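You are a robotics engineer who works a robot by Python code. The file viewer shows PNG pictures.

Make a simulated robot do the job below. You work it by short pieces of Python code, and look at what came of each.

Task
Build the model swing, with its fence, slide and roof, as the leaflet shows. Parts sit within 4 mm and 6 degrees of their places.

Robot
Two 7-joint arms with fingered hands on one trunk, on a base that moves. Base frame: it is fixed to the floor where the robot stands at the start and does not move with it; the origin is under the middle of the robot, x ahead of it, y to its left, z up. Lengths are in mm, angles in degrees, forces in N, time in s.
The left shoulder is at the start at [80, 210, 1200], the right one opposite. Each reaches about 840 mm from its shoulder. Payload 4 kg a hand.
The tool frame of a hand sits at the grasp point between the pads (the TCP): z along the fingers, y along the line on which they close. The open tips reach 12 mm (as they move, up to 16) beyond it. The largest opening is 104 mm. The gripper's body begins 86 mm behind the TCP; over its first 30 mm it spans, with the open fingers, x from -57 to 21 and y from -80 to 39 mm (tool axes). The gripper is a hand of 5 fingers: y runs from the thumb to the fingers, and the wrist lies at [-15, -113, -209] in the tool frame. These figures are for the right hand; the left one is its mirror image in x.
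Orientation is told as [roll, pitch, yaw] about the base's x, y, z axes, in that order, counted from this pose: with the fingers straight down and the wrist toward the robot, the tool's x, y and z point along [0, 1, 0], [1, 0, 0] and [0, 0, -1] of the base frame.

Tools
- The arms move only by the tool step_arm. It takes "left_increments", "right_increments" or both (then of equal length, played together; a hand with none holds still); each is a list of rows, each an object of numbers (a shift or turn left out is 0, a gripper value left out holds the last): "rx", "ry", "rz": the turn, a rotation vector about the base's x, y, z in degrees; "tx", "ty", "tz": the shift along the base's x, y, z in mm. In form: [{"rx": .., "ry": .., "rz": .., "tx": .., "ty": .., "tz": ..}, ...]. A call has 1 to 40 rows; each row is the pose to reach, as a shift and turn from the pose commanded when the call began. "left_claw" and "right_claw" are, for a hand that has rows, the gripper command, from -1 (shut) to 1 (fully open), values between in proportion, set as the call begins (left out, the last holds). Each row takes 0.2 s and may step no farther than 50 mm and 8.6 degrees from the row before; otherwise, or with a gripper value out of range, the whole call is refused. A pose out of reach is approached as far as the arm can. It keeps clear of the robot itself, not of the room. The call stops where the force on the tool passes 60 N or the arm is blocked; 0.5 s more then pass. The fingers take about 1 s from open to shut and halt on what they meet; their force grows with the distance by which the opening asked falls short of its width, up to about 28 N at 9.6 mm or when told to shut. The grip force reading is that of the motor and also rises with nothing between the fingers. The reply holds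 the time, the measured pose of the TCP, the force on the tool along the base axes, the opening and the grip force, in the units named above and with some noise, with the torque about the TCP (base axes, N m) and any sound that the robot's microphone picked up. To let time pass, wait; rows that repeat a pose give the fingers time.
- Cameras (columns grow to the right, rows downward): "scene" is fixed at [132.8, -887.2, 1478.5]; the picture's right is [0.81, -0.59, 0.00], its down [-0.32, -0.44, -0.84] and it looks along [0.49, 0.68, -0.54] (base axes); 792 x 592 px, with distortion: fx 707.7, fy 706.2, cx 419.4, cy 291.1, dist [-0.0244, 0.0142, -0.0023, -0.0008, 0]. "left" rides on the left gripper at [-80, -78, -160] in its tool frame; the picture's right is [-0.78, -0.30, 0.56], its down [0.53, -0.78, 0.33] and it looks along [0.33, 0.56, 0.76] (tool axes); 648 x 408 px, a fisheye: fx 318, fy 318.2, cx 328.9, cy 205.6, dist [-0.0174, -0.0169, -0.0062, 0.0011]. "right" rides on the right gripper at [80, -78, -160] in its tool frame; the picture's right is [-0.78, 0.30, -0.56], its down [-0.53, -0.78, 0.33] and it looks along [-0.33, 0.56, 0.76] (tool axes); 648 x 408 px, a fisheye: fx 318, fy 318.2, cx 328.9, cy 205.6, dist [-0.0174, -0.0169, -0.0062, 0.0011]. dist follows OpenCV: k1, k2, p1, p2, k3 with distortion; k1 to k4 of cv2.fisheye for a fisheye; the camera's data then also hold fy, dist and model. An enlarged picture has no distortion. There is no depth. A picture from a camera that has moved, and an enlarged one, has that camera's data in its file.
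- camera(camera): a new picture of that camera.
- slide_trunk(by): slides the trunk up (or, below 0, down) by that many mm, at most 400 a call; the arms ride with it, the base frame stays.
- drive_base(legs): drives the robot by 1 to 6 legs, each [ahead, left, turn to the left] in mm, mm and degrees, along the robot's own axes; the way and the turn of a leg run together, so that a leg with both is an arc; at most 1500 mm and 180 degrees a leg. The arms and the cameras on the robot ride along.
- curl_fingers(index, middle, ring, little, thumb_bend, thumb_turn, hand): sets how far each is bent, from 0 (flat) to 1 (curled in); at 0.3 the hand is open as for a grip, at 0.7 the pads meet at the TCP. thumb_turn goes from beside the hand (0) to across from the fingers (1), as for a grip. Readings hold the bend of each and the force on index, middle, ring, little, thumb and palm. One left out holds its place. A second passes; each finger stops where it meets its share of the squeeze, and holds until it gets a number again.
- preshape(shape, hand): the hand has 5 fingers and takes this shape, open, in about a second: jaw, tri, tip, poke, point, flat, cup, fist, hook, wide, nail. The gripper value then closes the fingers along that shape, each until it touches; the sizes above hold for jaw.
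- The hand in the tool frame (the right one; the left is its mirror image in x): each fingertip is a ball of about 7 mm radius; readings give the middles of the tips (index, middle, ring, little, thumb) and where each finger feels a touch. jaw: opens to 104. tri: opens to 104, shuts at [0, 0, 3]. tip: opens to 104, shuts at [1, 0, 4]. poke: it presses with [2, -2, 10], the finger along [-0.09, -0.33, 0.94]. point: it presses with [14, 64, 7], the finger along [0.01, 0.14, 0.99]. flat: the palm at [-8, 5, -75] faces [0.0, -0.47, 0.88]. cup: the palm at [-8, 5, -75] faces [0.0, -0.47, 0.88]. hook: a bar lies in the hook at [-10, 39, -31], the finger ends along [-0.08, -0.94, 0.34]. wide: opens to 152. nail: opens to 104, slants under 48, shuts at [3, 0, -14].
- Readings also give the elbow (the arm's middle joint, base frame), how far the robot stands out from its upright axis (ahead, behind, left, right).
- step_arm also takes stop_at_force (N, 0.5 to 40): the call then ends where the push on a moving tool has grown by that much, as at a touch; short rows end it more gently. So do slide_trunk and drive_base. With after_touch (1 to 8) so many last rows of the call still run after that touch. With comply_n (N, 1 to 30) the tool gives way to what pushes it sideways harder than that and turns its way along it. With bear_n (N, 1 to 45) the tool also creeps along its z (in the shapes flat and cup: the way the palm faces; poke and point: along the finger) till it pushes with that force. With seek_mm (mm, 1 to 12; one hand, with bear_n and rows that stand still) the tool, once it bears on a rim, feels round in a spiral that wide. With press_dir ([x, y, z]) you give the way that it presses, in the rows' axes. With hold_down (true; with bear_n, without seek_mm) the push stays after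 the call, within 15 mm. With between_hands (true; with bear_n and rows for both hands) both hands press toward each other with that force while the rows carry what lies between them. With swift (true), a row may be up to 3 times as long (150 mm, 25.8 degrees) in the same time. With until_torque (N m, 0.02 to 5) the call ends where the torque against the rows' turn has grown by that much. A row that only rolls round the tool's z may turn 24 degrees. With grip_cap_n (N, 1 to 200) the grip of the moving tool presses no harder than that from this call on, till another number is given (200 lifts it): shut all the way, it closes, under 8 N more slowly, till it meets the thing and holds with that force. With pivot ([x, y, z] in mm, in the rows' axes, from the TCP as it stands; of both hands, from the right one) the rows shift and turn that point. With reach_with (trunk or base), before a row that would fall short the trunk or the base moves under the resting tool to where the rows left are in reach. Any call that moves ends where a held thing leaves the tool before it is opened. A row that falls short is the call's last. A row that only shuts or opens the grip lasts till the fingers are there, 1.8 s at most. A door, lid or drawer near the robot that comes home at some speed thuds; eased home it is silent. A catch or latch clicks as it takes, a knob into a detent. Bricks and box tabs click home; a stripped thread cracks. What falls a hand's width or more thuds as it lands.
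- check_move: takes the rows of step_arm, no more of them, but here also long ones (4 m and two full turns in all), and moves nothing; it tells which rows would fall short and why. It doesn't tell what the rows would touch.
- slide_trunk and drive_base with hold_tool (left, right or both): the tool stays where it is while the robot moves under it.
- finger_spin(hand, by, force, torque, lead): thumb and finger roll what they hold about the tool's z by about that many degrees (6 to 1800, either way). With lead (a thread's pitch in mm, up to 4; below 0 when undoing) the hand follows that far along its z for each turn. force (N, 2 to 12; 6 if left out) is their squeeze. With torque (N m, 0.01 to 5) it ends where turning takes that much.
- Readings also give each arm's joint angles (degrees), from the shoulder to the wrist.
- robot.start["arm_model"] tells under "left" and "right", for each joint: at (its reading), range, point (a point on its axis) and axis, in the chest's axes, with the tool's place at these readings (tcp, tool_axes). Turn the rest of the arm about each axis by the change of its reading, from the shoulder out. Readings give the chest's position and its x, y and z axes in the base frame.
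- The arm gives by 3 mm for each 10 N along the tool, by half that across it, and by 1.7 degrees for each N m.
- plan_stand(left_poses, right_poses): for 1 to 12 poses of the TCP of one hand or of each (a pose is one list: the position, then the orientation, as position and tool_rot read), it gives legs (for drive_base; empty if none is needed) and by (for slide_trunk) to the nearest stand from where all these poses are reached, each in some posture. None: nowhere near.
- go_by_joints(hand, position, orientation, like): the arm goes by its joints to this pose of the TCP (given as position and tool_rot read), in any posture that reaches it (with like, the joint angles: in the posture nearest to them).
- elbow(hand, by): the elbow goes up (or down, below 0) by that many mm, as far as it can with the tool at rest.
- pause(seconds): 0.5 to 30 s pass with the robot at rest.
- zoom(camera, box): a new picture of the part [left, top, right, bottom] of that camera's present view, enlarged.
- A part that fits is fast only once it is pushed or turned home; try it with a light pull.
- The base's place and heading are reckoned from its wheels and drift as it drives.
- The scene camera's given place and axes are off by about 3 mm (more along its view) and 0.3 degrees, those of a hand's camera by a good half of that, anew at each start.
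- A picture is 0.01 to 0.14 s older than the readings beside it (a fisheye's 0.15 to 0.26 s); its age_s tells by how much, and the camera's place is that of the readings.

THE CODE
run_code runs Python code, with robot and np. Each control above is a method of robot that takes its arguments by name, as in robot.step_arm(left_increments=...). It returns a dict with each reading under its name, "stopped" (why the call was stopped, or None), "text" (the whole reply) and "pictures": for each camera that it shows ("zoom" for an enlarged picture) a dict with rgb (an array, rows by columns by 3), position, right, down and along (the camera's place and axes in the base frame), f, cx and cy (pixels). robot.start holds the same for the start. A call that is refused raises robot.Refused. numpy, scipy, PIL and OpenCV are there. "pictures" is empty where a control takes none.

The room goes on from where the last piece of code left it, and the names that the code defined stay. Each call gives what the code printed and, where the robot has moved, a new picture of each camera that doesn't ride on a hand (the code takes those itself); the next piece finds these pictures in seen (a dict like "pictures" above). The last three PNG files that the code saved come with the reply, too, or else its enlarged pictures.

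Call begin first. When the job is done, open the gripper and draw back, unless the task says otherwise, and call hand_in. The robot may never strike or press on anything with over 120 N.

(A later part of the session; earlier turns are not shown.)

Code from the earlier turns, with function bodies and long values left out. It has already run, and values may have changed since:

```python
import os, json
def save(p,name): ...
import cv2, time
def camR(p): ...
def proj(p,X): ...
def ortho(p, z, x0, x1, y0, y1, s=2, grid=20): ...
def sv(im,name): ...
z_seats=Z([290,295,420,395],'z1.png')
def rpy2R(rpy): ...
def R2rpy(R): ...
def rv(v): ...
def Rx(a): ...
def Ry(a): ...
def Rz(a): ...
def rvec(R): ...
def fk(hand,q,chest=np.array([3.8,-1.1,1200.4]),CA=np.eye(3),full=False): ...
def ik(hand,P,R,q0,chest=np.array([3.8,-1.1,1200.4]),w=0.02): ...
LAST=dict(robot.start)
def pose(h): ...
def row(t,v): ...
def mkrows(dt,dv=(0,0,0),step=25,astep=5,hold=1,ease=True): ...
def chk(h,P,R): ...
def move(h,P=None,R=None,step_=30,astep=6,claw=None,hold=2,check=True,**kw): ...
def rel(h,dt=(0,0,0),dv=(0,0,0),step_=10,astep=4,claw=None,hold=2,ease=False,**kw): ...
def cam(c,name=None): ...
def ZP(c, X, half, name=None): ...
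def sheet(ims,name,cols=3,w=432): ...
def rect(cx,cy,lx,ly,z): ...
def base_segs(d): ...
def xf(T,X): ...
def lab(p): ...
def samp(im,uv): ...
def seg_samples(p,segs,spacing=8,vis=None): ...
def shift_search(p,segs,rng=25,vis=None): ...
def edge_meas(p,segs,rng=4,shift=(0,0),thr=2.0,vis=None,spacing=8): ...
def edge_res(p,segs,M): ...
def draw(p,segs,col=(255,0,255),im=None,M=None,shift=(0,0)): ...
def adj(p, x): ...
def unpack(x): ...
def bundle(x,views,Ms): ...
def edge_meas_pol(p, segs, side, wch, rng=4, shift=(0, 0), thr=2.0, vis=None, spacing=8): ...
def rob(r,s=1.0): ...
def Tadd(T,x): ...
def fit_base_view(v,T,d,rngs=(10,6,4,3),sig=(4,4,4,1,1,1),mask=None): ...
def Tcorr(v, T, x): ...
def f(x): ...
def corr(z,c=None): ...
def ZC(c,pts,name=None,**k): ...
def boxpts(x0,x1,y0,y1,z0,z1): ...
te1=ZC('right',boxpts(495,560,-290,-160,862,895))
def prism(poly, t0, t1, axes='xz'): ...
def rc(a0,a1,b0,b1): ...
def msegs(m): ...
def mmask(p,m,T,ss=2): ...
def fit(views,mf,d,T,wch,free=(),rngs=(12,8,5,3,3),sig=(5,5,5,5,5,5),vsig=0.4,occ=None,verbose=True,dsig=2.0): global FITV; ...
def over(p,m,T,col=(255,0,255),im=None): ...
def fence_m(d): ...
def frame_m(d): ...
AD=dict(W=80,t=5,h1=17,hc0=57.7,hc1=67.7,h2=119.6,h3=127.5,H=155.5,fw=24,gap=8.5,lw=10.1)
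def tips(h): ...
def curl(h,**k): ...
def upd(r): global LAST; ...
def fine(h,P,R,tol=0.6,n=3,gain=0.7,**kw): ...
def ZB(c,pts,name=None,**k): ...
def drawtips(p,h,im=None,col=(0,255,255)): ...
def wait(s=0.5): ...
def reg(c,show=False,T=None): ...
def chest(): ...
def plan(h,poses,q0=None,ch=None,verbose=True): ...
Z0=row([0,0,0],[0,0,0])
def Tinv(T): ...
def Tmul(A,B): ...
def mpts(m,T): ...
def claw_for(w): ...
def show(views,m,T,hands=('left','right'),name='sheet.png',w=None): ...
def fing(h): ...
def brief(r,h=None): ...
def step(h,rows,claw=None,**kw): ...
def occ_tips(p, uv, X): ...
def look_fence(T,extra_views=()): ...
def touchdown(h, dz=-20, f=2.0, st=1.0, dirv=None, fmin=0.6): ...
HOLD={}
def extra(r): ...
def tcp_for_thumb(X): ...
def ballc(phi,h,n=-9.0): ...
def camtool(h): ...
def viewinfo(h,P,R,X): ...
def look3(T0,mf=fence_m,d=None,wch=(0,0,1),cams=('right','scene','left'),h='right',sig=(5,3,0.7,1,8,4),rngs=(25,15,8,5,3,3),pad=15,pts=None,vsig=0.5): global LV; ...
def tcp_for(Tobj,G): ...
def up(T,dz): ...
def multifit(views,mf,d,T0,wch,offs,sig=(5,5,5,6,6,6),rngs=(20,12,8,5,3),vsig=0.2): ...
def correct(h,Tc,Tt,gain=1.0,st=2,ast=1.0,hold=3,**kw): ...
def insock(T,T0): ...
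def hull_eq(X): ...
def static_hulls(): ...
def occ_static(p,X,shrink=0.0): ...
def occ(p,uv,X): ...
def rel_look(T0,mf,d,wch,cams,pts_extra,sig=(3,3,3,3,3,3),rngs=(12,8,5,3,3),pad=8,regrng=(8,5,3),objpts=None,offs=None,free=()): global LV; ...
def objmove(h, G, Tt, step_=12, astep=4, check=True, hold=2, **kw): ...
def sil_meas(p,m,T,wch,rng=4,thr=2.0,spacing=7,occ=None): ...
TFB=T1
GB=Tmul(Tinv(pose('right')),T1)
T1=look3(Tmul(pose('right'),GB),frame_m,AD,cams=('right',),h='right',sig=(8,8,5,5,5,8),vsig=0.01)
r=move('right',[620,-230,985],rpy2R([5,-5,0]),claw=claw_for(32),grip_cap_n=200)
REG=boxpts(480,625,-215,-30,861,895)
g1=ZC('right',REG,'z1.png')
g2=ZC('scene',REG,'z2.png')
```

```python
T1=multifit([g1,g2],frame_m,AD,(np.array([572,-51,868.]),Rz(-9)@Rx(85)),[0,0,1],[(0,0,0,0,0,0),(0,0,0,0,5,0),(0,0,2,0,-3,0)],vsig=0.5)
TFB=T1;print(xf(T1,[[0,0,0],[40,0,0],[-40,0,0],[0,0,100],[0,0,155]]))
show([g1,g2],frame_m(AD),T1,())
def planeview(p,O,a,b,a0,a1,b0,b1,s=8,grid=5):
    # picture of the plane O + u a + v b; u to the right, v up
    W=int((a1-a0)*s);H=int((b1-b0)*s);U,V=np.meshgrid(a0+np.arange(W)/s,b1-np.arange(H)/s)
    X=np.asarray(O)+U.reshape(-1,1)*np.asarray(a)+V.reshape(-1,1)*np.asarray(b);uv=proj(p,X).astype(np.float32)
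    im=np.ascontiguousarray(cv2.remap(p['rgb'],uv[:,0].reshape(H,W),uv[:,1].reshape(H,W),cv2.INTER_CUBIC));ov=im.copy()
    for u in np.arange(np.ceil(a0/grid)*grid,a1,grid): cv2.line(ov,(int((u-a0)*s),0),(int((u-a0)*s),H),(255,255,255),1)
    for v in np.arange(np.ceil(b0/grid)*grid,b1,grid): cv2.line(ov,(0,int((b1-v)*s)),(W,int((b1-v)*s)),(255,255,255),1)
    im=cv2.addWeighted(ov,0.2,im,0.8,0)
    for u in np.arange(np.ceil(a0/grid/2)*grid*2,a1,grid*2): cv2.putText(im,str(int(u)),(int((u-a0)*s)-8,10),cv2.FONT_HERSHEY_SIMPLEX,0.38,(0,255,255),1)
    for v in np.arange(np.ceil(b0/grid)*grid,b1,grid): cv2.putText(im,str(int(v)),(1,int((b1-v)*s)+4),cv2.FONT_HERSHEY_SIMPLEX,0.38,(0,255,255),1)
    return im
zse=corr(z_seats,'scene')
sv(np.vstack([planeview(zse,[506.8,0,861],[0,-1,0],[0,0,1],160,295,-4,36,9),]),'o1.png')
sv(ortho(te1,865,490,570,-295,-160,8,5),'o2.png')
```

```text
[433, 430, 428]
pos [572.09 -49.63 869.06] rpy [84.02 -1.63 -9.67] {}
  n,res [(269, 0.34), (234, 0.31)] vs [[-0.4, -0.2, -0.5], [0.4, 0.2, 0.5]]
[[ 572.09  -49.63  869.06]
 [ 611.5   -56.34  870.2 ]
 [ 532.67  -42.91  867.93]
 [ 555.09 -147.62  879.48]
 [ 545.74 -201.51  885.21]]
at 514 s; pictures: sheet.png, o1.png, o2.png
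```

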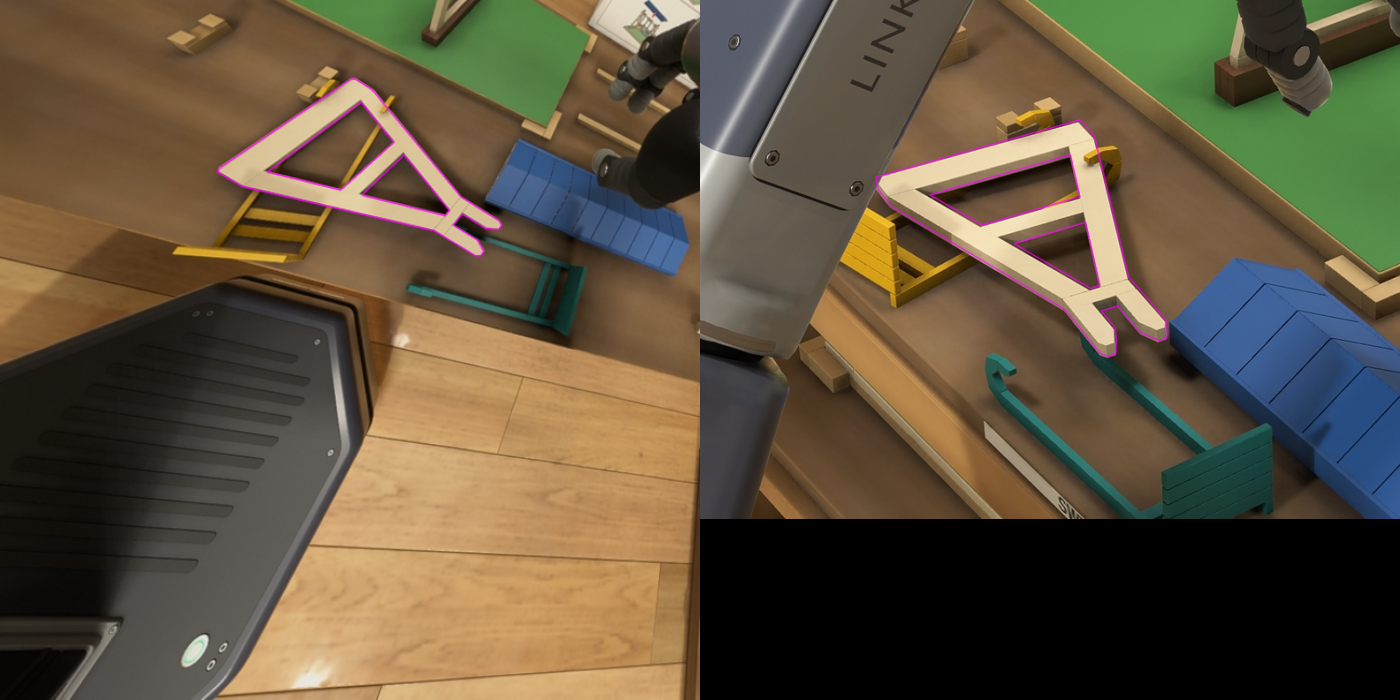

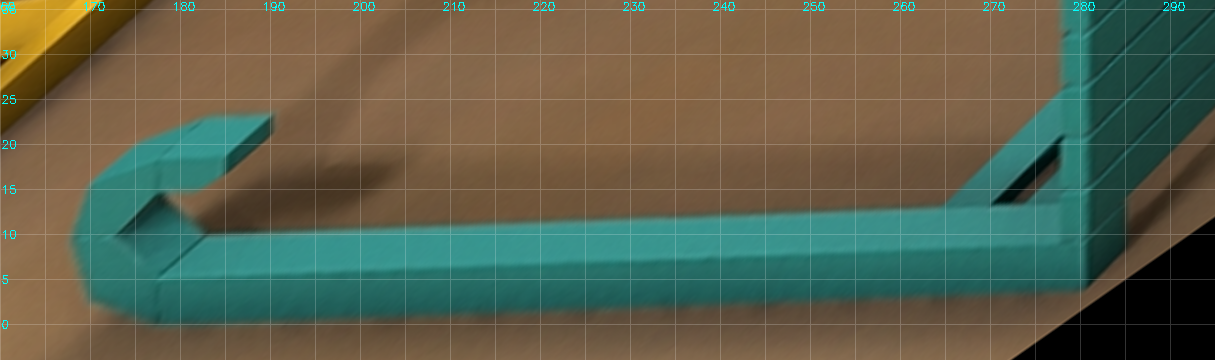

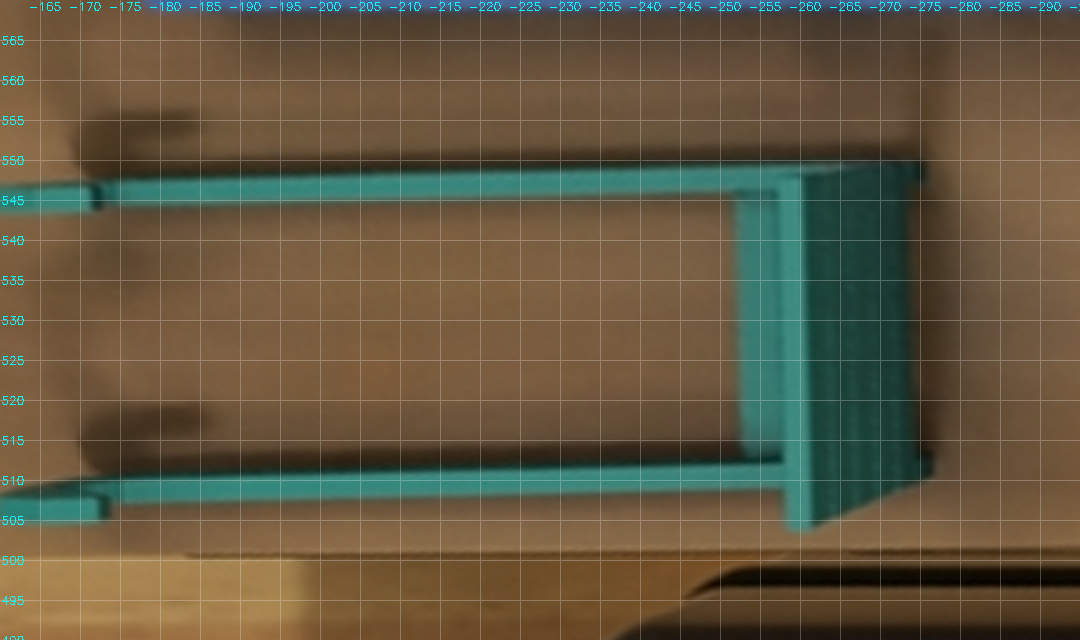

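```python
SD=dict(W=40,hw=3,g=4.75,hd=5,zh=100,ap=9.5,lip=7.5,lt=3.5,front=22,st=3,s0=8,s1=13,s2=16.5,s3=21.5)
def seat_m(d):
    W=d['W']/2;g=d['g'];b=g+d['hd'];zh=d['zh'];m=[prism(rc(-d['front'],g,0,d['st']),-W,W)]
    for z0,z1 in((d['s0'],d['s1']),(d['s2'],d['s3'])): m.append(prism(rc(g+1.2,g+3.8,z0,z1),-W+1,W-1))
    for s in(1,-1):
        y0,y1=sorted((s*W,s*(W-d['hw'])));f=g+d['lt'];ap=d['ap']
        m.append(prism(rc(g,b,0,zh),y0,y1))
        m.append(prism([(g,zh),(b,zh),(0.72*b,zh+ap-2),(0,zh+ap),(0,zh+g)],y0,y1))
        m.append(prism([(-g,zh),(-f,zh),(-0.72*f,zh+ap-2),(0,zh+ap),(0,zh+g)],y0,y1))
        m.append(prism([(-g,zh),(-f,zh),(-f,zh-d['lip']),(-g-1.8,zh-d['lip']),(-g,zh-4)],y0,y1))
    return m
Rteal=Rz(91.3)@Ry(90)
TEAL=[-1,0.6,0.6];YEL=[0.5,0.5,-1]
TT,SD=fit([te1,zse,g1,g2],seat_m,SD,(np.array([529.5,-277,870.7]),Rteal),TEAL,free=['W','hw','hd','zh','ap','lip','lt','front','st','s0','s1','s2','s3'],rngs=(15,10,6,5,3,3,3),vsig=0.7)
show(FITV[:3],seat_m(SD),TT,());os.rename('sheet.png','o1.png')
TY,_=fit([g1,g2],seat_m,SD,(np.array([505,-91,870.7]),Rz(11)@Ry(90)),YEL,rngs=(15,10,6,5,3,3),vsig=0.7,sig=(5,5,1,1,1,5))
show(FITV,seat_m(SD),TY,())
print(xf(Tinv(TFB),xf(TY,[[-SD['g'],-18.5,SD['zh']-SD['lip']],[-SD['g'],18.5,SD['zh']-SD['lip']],[0,-18.5,SD['zh']+4.7],[0,18.5,SD['zh']]])))
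```

```text
pos [ 529.5  -274.9   870.55] rpy [ 76.18  89.79 167.58] {'W': 40.32, 'hw': 3.22, 'hd': 4.68, 'zh': 98.75, 'ap': 8.61, 'lip': 6.92, 'lt': 3.76, 'front': 24.99, 'st': 1.39, 's0': 8.32, 's1': 13.06, 's2': 16.38, 's3': 21.62}
  n,res [(167, 0.28), (190, 0.16), (170, 0.35), (138, 0.15)] vs [[-0.3, -0.8, -0.4], [0.1, 0.1, 0.3], [0.0, 0.3, -0.4], [0.2, 0.3, 0.4]]
pos [502.19 -88.63 870.34] rpy [-46.2   89.69 -35.22] {}
  n,res [(169, 0.5), (95, 0.4)] vs [[-0.3, -0.1, -0.1], [0.4, 0.0, 0.2]]
[[30.25  1.9  35.5 ]
 [17.21  5.73  1.09]
 [41.01 -2.66 30.92]
 [23.57  1.1  -1.83]]
at 514 s; pictures: o1.png, sheet.png
```

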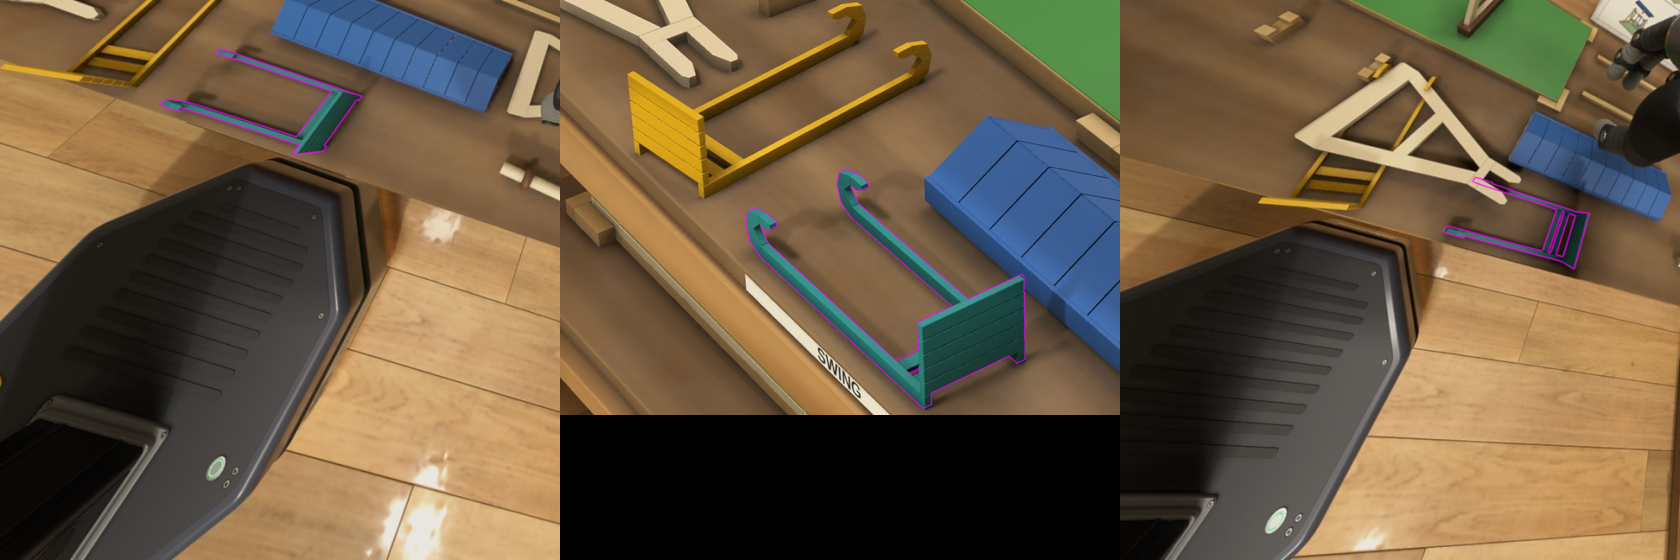

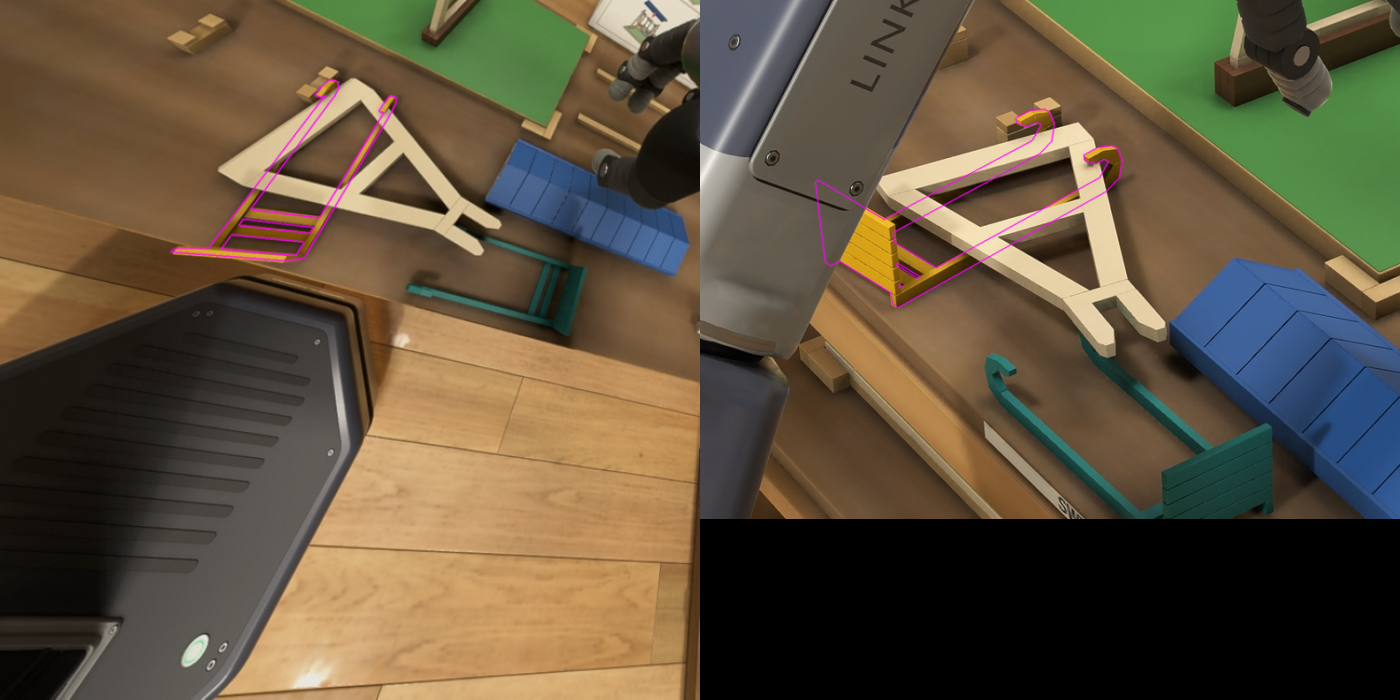

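```python
SD.update(W=40,hw=3,st=2.5,front=25,hd=4.8,zh=99,ap=9,lip=7,lt=3.6)
move('right',[680,-400,1000],rpy2R([15,-10,15]))
Rg=TFB[1]@Rx(-90)@rpy2R([0,-1.5,0]);print(R2rpy(Rg))
tl=np.array([[-9,22.5,4],[9,22.5,4],[0,-23.5,2.5]])
G=xf(TFB,[0,-0.8,135])-Rg@[0,0,3.3];print(G)
plan('left',[(G+[0,60,120],Rg),(G+[0,0,30],Rg),(G,Rg)])
r=upd(robot.preshape(shape='tri',hand='left'))
move('left',[560,100,1030],rpy2R([-10,0,-5]),claw=claw_for(33),grip_cap_n=200,hold=0)
move('left',G+[0,10,70],Rg);move('left',G-Rg[:,2]*20,Rg,step_=10);wait();fine('left',G-Rg[:,2]*20,Rg);wait();brief(LAST,'left');fing('left')
T1=look3(TFB,frame_m,AD,cams=('left','right','scene'),h='left',sig=(2,2,2,1,1,1),rngs=(12,8,5,3))
```

```text
[-5.99 -3.12 -9.51]
[ 549.02 -181.63  885.61]
left [ 549. -122. 1006.] err 0.0 path 0.0 q [ -19.   47.  -47.  102.    4. -108.   58.] margin 7.0 elbow [ 430.  157. 1003.] wrist [ 432.  -65. 1206.]
left [ 549. -182.  916.] err 0.0 path 0.0 q [-25.  42. -51.  87.  -2. -92.  66.] margin 23.0 elbow [406. 145. 986.] wrist [ 432. -125. 1116.]
left [ 549. -182.  886.] err 0.0 path 0.0 q [-24.  39. -53.  85.  -4. -88.  68.] margin 27.0 elbow [396. 153. 977.] wrist [ 432. -125. 1086.]
  pose error [ 0.08  2.03 -0.41] [0.5  0.04 0.04]
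  pose error [ 1.6  -1.2   0.33] [-0.22 -0.04 -0.5 ]
  at [ 547.6 -179.2  905.8] [-6.  -3.  -9.4] err [-0.7   0.2   0.33]
t=531.8 left P=[547.6, -179.2, 905.8] rot=[-6.0, -3.0, -9.4] F=[0.01, -0.29, -0.2] T=[0.02, 0.01, 0.01] q=[-20, 43, -59, 88, 1, -92, 71] elb=[422, 158, 993]
  tips [[-9.8, 23.1, 3.9], [9.2, 22.3, 3.0], [-1.0, -24.3, 3.7]] w 32.6 gf 0.0 ff [0.1, 0.0, 0.0, 0.1, 0.1, 0.1] touch None
pos [572.   -49.55 868.43] rpy [84.4  -1.71 -9.61] {}
  n,res [(74, 0.4), (97, 0.28), (67, 0.4)] vs [[0.5, 0.4, 0.4], [-0.7, -0.3, -0.2], [0.2, -0.1, -0.1]]
  tips local [[21.9, 21.1, 144.7], [21.1, 21.8, 125.7], [-25.5, 20.1, 136.0]]
at 532 s; pictures: scene, sheet.png
```

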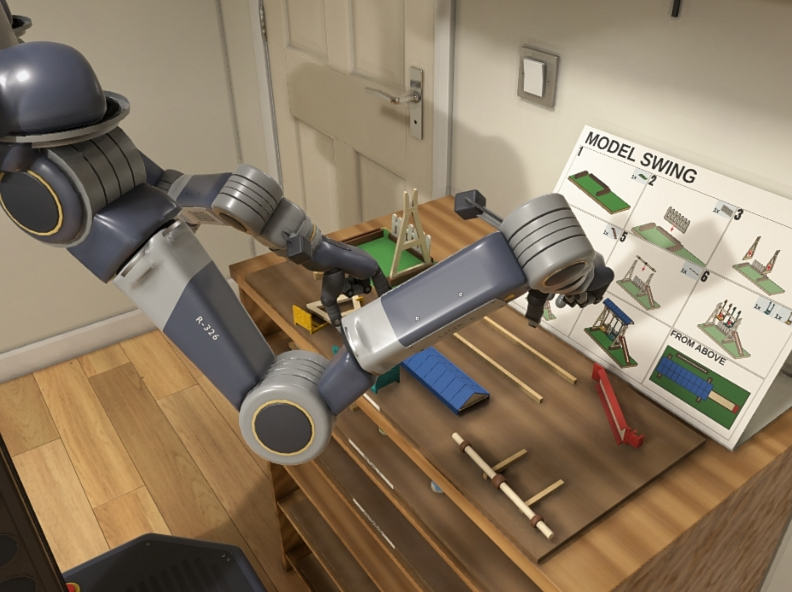

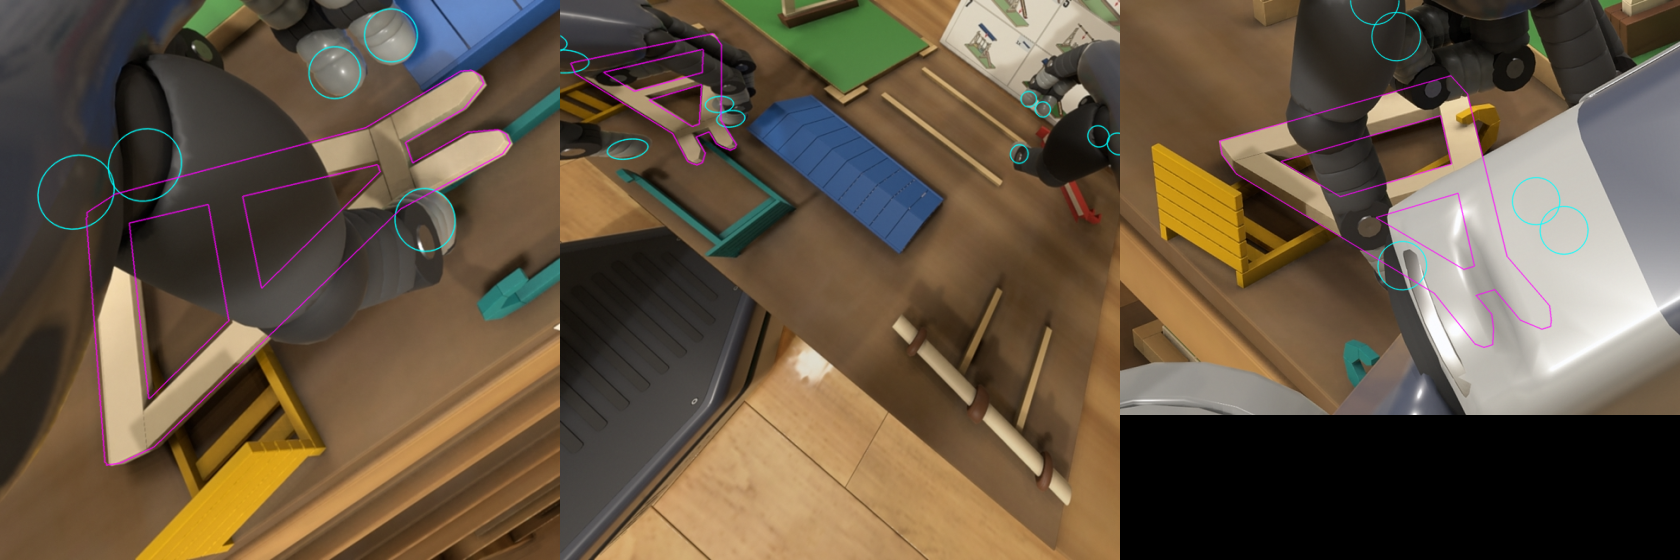

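```python
TFB=T1;P,R=pose('left')
d_=TFB[1]@np.array([1.5,-22,0]);r=rel('left',d_,step_=2,hold=2,stop_at_force=2.5);wait()
if r['stopped']: brief(LAST,'left');fing('left')
fine('left',P+d_,R,tol=0.8,n=2);t=tips('left')[[0,1,4]];print('local',((t-TFB[0])@TFB[1]).round(1).tolist())
r=step('left',[Z0]*7,claw=-1,grip_cap_n=6);brief(r,'left');fing('left');HOLD['left']=True;wait()
T1=look3(TFB,frame_m,AD,cams=('left','right','scene'),h='left',sig=(4,4,3,3,3,4),rngs=(20,12,8,5,3))
```

```text
at [ 549.1 -181.9  884.3] [-6.  -3.2 -9.6] err [-0.26 -0.22  0.34]
local [[24.7, -0.5, 144.2], [22.4, 0.2, 126.1], [-24.2, -1.6, 136.2]]
t=537.6 left P=[548.8, -181.9, 884.1] rot=[-6.1, -3.1, -9.5] F=[-0.16, -0.03, 0.28] T=[-0.01, 0.03, 0.01] q=[-20, 41, -60, 86, 0, -88, 71] elb=[412, 162, 985]
  tips [[-9.5, 15.9, 4.3], [9.4, 16.2, 4.5], [0.4, -19.0, 3.4]] w 19.3 gf 5.8 ff [2.7, 2.7, 0.1, 0.0, 5.4, 0.0] touch [[-8.8, 9.9, 3.0], [9.1, 12.1, 3.1], None, None, [-0.3, -14.5, 2.6]]
pos [570.62 -48.51 867.66] rpy [84.18 -2.92 -9.38] {}
  n,res [(58, 0.4), (51, 0.29), (56, 0.46)] vs [[0.8, 0.3, 0.4], [-0.7, -0.2, -0.1], [-0.1, -0.1, -0.3]]
  tips local [[16.9, -1.6, 145.7], [17.3, -1.9, 126.8], [-17.9, -0.8, 135.7]]
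at 538 s; pictures: scene, sheet.png
```

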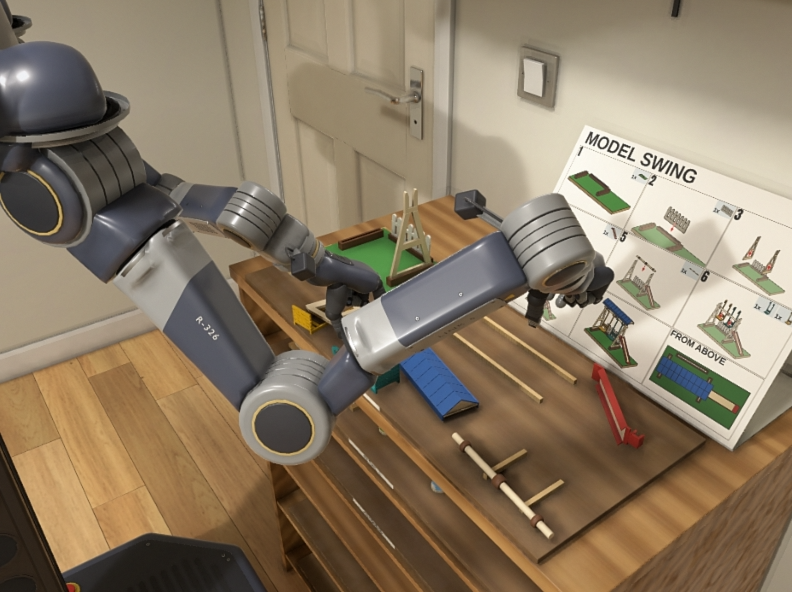

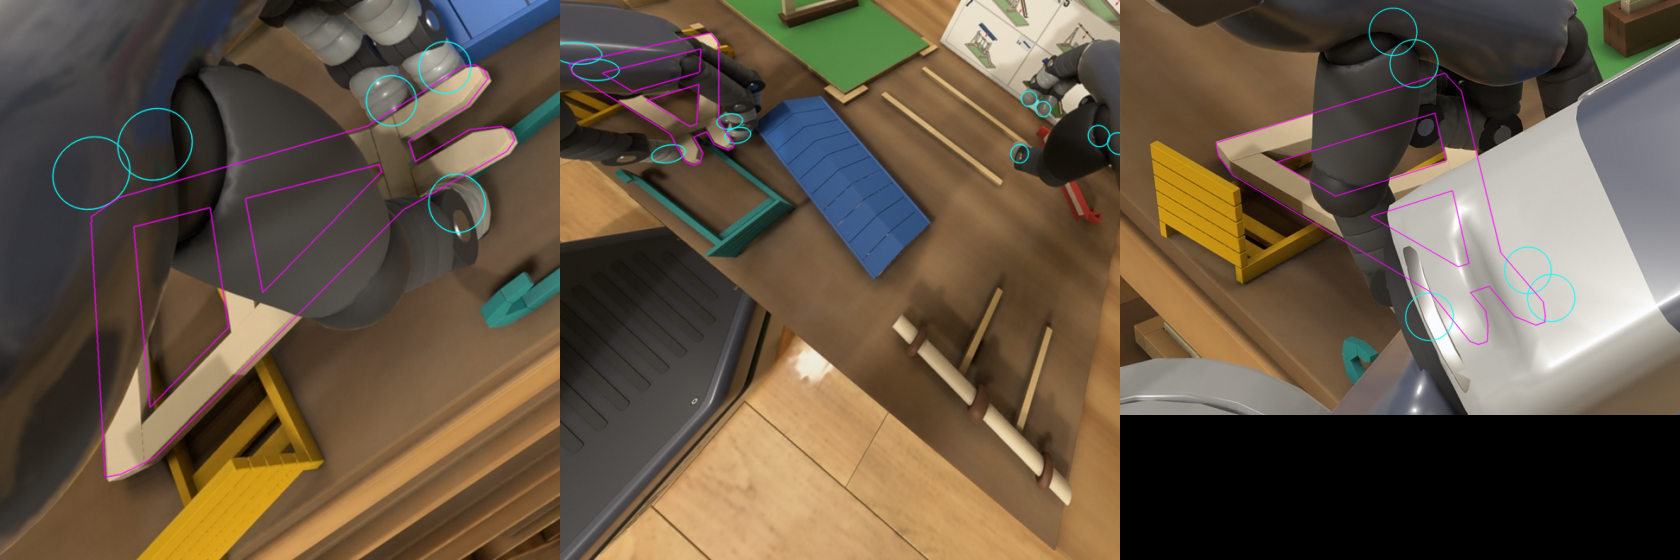

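```python
GA=Tmul(Tinv(pose('left')),T1)
r=rel('left',[-8.5,-3.5,0.7],step_=1.0,hold=2,stop_at_force=3);brief(r,'left');fing('left');wait()
move('right',[700,-330,1010],rpy2R([25,0,40]));wait()
g1=ZC('right',boxpts(490,625,-150,-30,861,895));g2=ZC('left',boxpts(490,560,-130,-30,861,895));g3=ZC('scene',boxpts(490,625,-150,-30,861,895))
T1,_=fit([g1,g2,g3],frame_m,AD,Tmul(pose('left'),GA),[0,0,1],occ=occ,vsig=0.6)
TY1,_=fit([g1,g2,g3],seat_m,SD,TY,YEL,rngs=(20,12,6,5,3,3),vsig=0.7,sig=(5,5,1,1,1,5),occ=occ)
print(xf(Tinv(T1),xf(TY1,[[-SD['g'],-18.5,SD['zh']-SD['lip']],[-SD['g'],18.5,SD['zh']-SD['lip']]])))
sheet([over(v,seat_m(SD),TY1,(0,255,255),over(v,frame_m(AD),T1)) for v in (g1,g2,g3)],'sheet.png',3,560)
```

```text
t=540.7 left P=[541.3, -183.7, 884.1] rot=[-6.1, -3.1, -9.5] F=[-0.11, 0.21, 0.11] T=[-0.01, -0.02, -0.01] q=[-20, 42, -61, 86, 0, -89, 73] elb=[413, 159, 990]
  tips [[-9.5, 15.9, 4.3], [9.4, 16.2, 4.5], [0.4, -18.2, 3.3]] w 19.5 gf 5.8 ff [2.6, 2.8, 0.0, 0.1, 5.6, 0.0] touch [[-8.5, 9.8, 3.1], [9.2, 11.6, 3.3], None, None, [0.8, -13.3, 3.5]]
pos [564.79 -51.43 867.16] rpy [ 84.21  -1.02 -10.88] {}
  n,res [(68, 0.16), (0, None), (2, 0.17)] vs [[-0.0, 0.1, 0.1], [0.0, 0.0, -0.0], [0.0, -0.0, -0.0]]
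pos [496.85 -92.94 870.47] rpy [-45.71  89.15 -35.05] {}
  n,res [(39, 0.51), (5, 0.31), (7, 2.03)] vs [[0.3, 0.1, 0.1], [0.0, -0.1, -0.0], [-0.2, 0.0, -0.1]]
[[33.57  4.82 37.67]
 [19.98  8.14  3.42]]
at 544 s; pictures: scene, sheet.png
```

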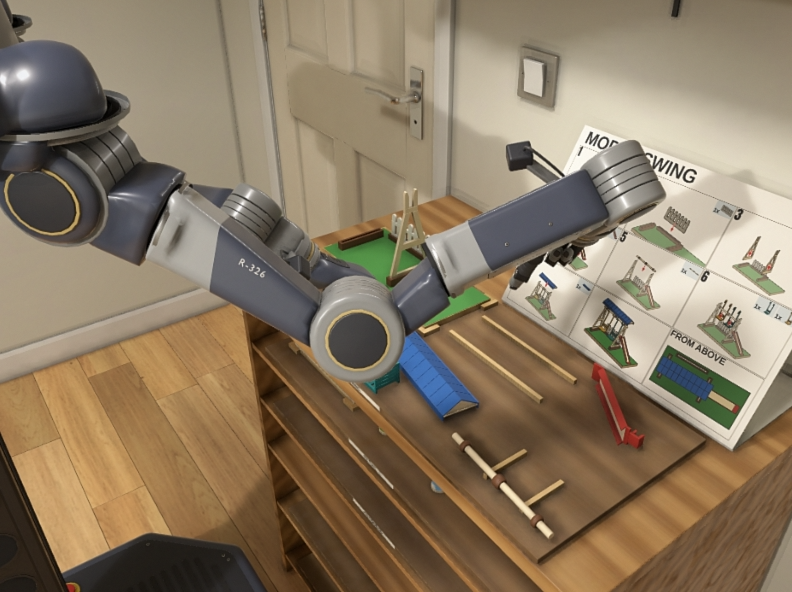

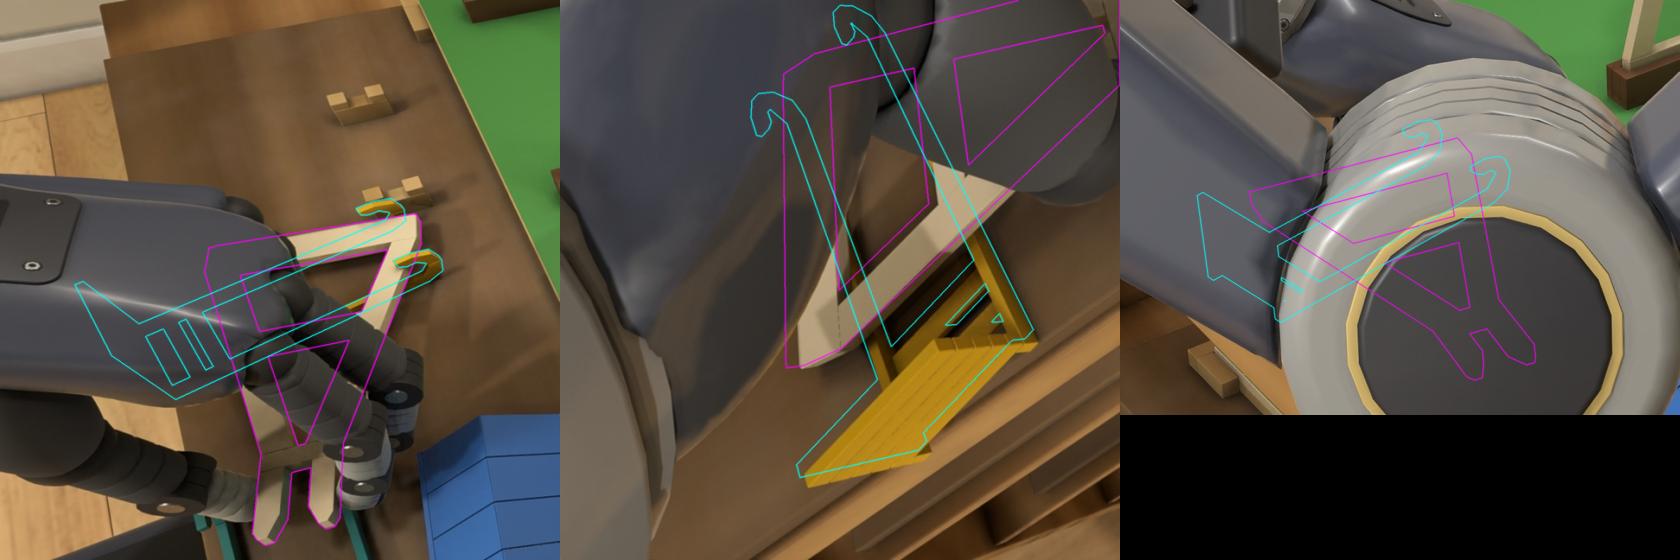

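```python
HK=boxpts(575,612,-100,-45,861,882)
h1=ZC('right',HK,pad=3,minhalf=40)
move('right',[670,-330,960],rpy2R([25,0,40]));wait()
h2=ZC('right',HK,pad=3,minhalf=40)
T1,_=fit([h1,h2],frame_m,AD,T1,[0,0,1],occ=occ,vsig=0.4,sig=(3,3,3,1,1,1))
TY1,_=fit([h1,h2],seat_m,SD,TY1,YEL,rngs=(20,12,6,5,3,3),vsig=0.4,sig=(5,5,.5,.5,.5,3),occ=occ)
print(xf(Tinv(T1),xf(TY1,[[-SD['g'],-18.5,SD['zh']-SD['lip']],[-SD['g'],18.5,SD['zh']-SD['lip']],[SD['g'],-18.5,SD['zh']-SD['lip']],[SD['g'],18.5,SD['zh']-SD['lip']]])))
sheet([h1['rgb'],h2['rgb']]+[over(v,seat_m(SD),TY1,(0,255,255),over(v,frame_m(AD),T1)) for v in (h1,h2)],'sheet.png',2,650)
```

```text
pos [564.54 -51.9  868.07] rpy [ 84.19  -1.33 -10.75] {}
  n,res [(26, 0.32), (19, 0.31)] vs [[-0.4, 0.4, 0.4], [0.4, -0.3, -0.4]]
pos [496.11 -92.66 870.55] rpy [-53.68  88.66 -43.35] {}
  n,res [(64, 0.33), (40, 0.49)] vs [[-0.4, 0.3, 0.3], [0.4, -0.3, -0.4]]
[[32.96  4.31 37.54]
 [19.65  7.42  3.16]
 [32.93 -5.16 36.7 ]
 [19.61 -2.04  2.31]]
at 545 s; pictures: scene, sheet.png
```

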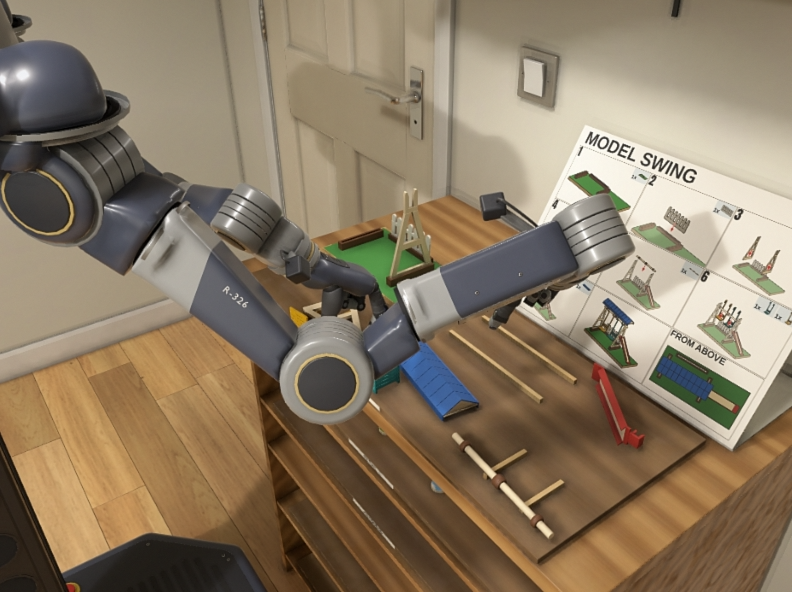

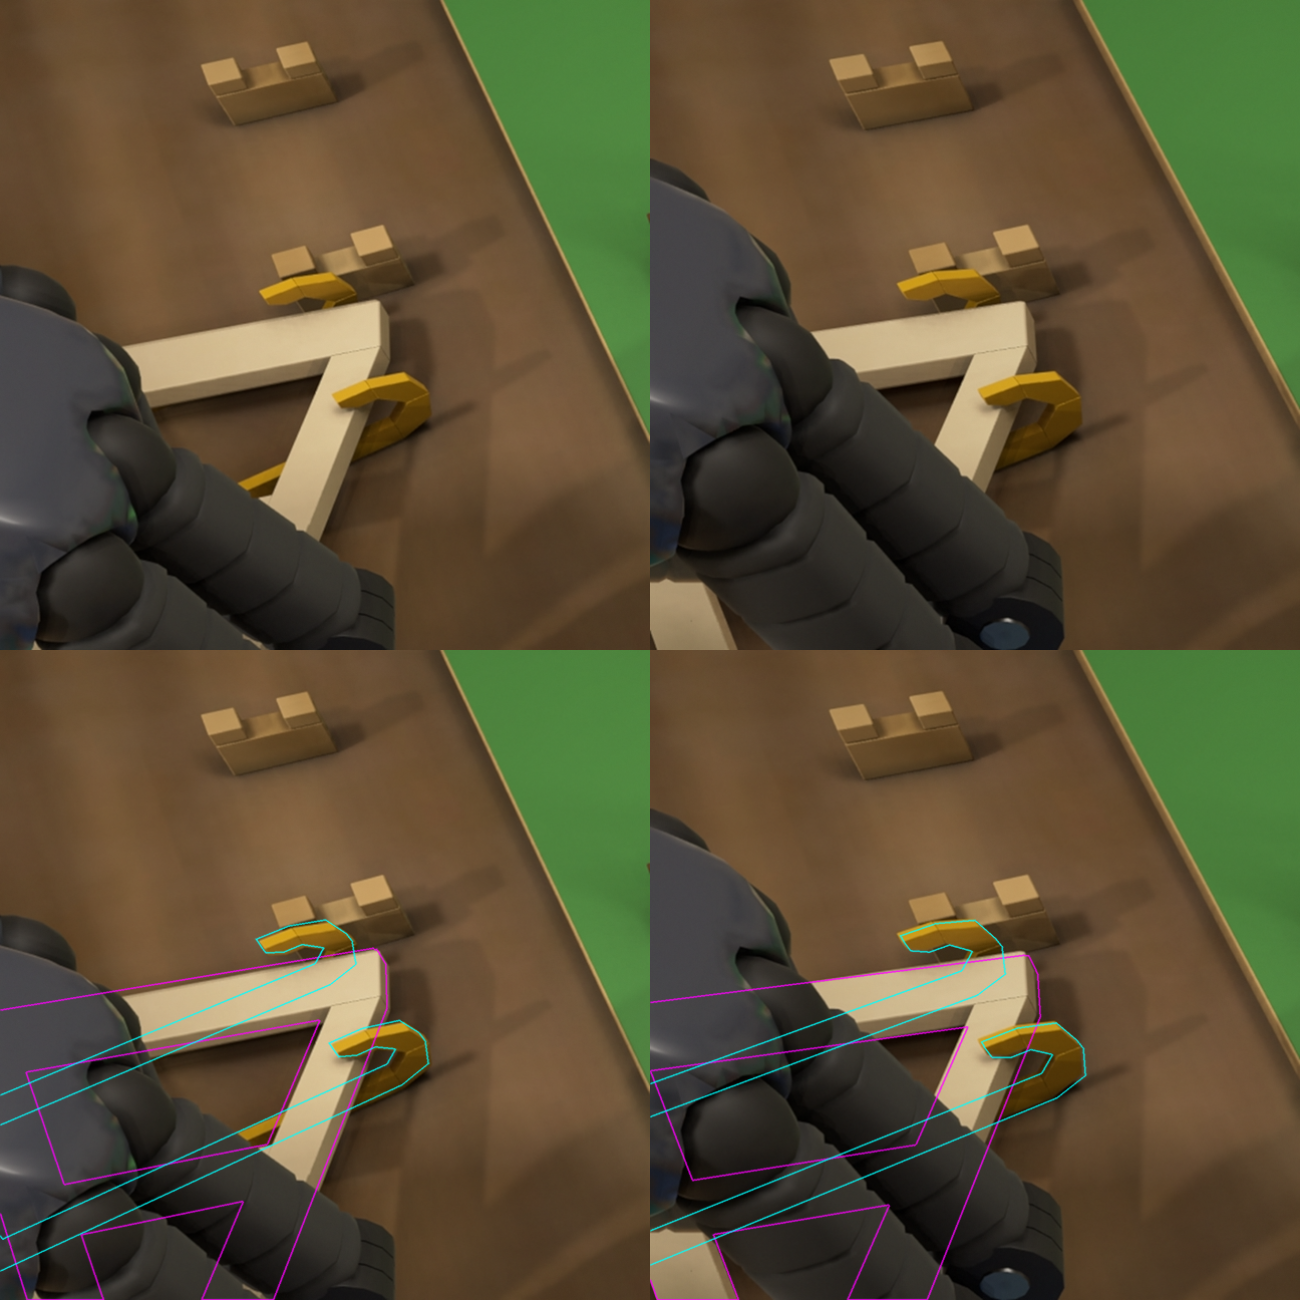

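```python
GA=Tmul(Tinv(pose('left')),T1)
def hooks():
    global T1,TY1
    h2=ZC('right',HK,pad=3,minhalf=45)
    T1,_=fit([h2],frame_m,AD,Tmul(pose('left'),GA),[0,0,1],occ=occ,vsig=0.01,sig=(1.5,1.5,1.5,.5,.5,.7))
    TY1,_=fit([h2],seat_m,SD,TY1,YEL,rngs=(20,12,6,5,3,3),vsig=0.01,sig=(5,5,.3,.3,.3,3),occ=occ)
    print(xf(Tinv(T1),xf(TY1,[[-SD['g'],-18.5,SD['zh']-SD['lip']],[-SD['g'],18.5,SD['zh']-SD['lip']]])))
    return h2['rgb']
i0=hooks()
r=rel('left',[0,0,2.3],step_=0.8,hold=2);wait();brief(LAST,'left');i1=hooks()
d_=T1[1]@np.array([-7.5,0,7.5]);d_[2]=0
r=rel('left',d_,step_=1.0,hold=2);wait();brief(LAST,'left');fing('left');i2=hooks()
sheet([i0,i1,i2],'sheet.png',3,560)
```

```text
pos [564.13 -51.21 868.63] rpy [ 84.22  -1.38 -10.45] {}
  n,res [(21, 0.14)] vs [[0.0, -0.0, -0.0]]
pos [495.64 -91.78 870.56] rpy [-54.11  88.61 -43.79] {}
  n,res [(33, 0.28)] vs [[0.0, -0.0, -0.0]]
[[32.66  3.8  37.5 ]
 [19.54  6.88  3.04]]
t=547.3 left P=[541.3, -185.2, 885.8] rot=[-6.1, -3.1, -9.5] F=[0.38, -0.17, 0.0] T=[0.01, 0.01, 0.0] q=[-21, 42, -61, 86, 0, -89, 73] elb=[411, 156, 989]
pos [563.97 -52.77 869.8 ] rpy [ 84.1   -1.36 -10.55] {}
  n,res [(21, 0.33)] vs [[0.0, -0.0, 0.0]]
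pos [495.32 -91.13 870.57] rpy [-54.78  88.56 -44.87] {}
  n,res [(33, 0.62)] vs [[0.0, -0.0, -0.0]]
[[32.24  2.8  35.87]
 [19.3   5.91  1.34]]
t=550.9 left P=[532.2, -191.6, 887.2] rot=[-6.1, -3.1, -9.5] F=[0.08, -0.06, 0.23] T=[-0.03, -0.02, 0.0] q=[-22, 42, -61, 86, 0, -90, 74] elb=[414, 151, 987]
  tips [[-7.8, 2.9, 3.5], [8.7, 3.0, 2.1], [0.2, -5.1, 1.9]] w 0.0 gf 3.7 ff [0.0, 0.0, 0.0, 0.0, 0.1, 0.0] touch None
pos [556.32 -59.87 871.15] rpy [ 84.23  -1.31 -10.65] {}
  n,res [(8, 0.74)] vs [[-0.0, 0.0, 0.0]]
pos [496.34 -92.1  870.58] rpy [-55.21  88.49 -43.97] {}
  n,res [(45, 0.85)] vs [[-0.0, 0.0, -0.0]]
[[39.28  2.47 25.92]
 [25.48  5.44 -8.28]]
at 551 s; pictures: scene, sheet.png
```

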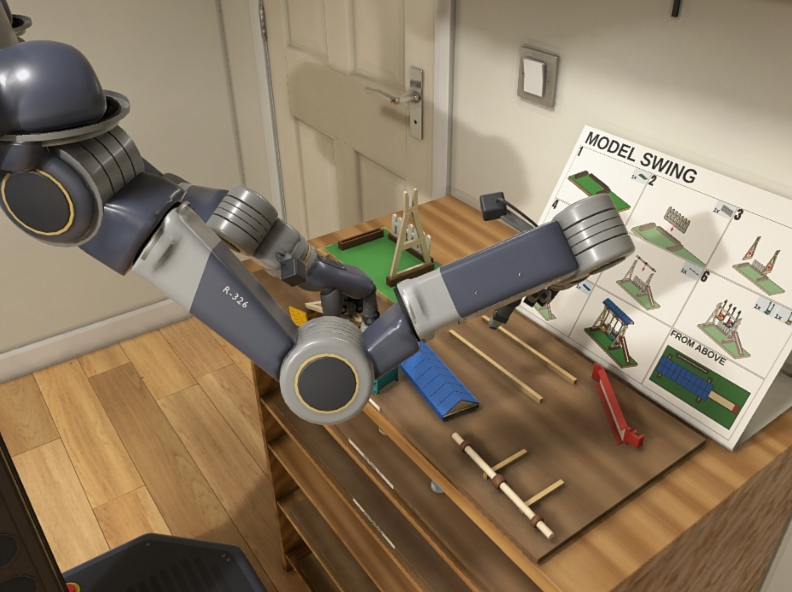

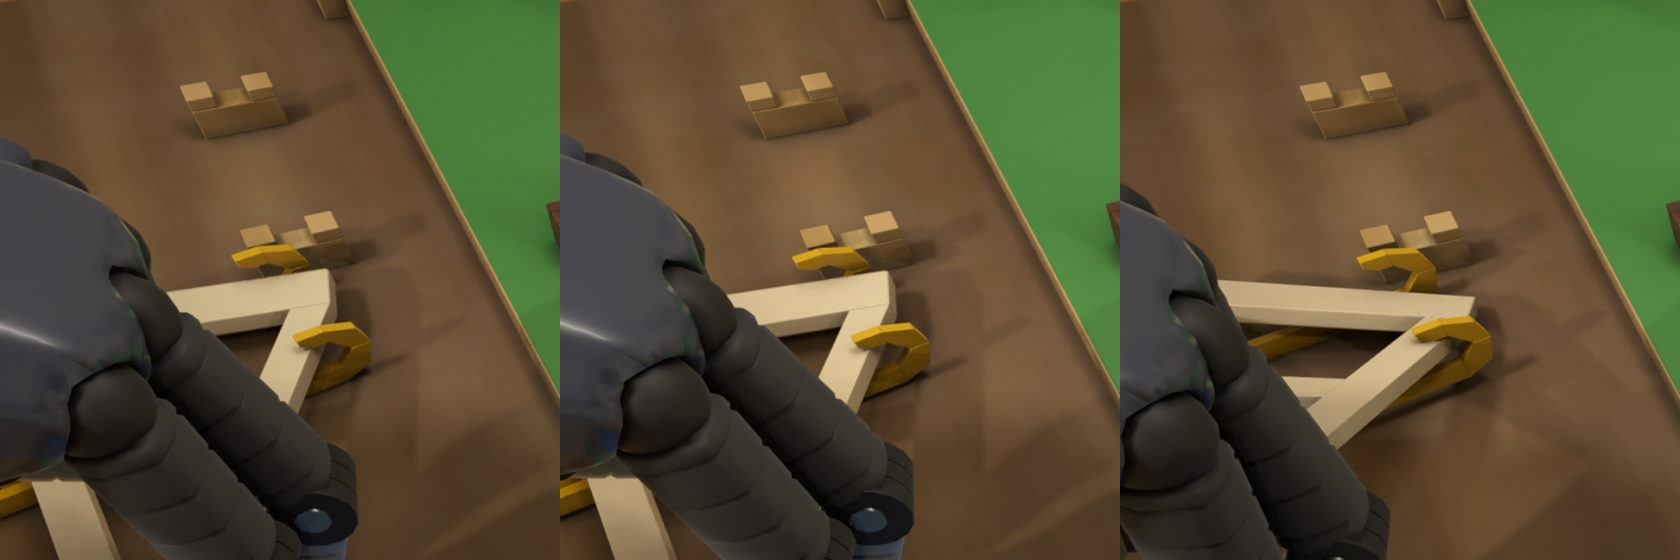

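```python
REG=boxpts(490,615,-215,-40,861,900)
g1=ZC('right',REG);g2=ZC('left',boxpts(500,580,-215,-100,870,905));
move('right',[600,-400,950],rpy2R([30,-10,10]));wait()
g3=ZC('right',REG);g4=ZC('scene',REG)
show([g1,g2,g3],None,None,('left',));os.rename('sheet.png','o1.png');save(g4,'o2.png')
```

```text
at 554 s; pictures: scene, o1.png, o2.png
```

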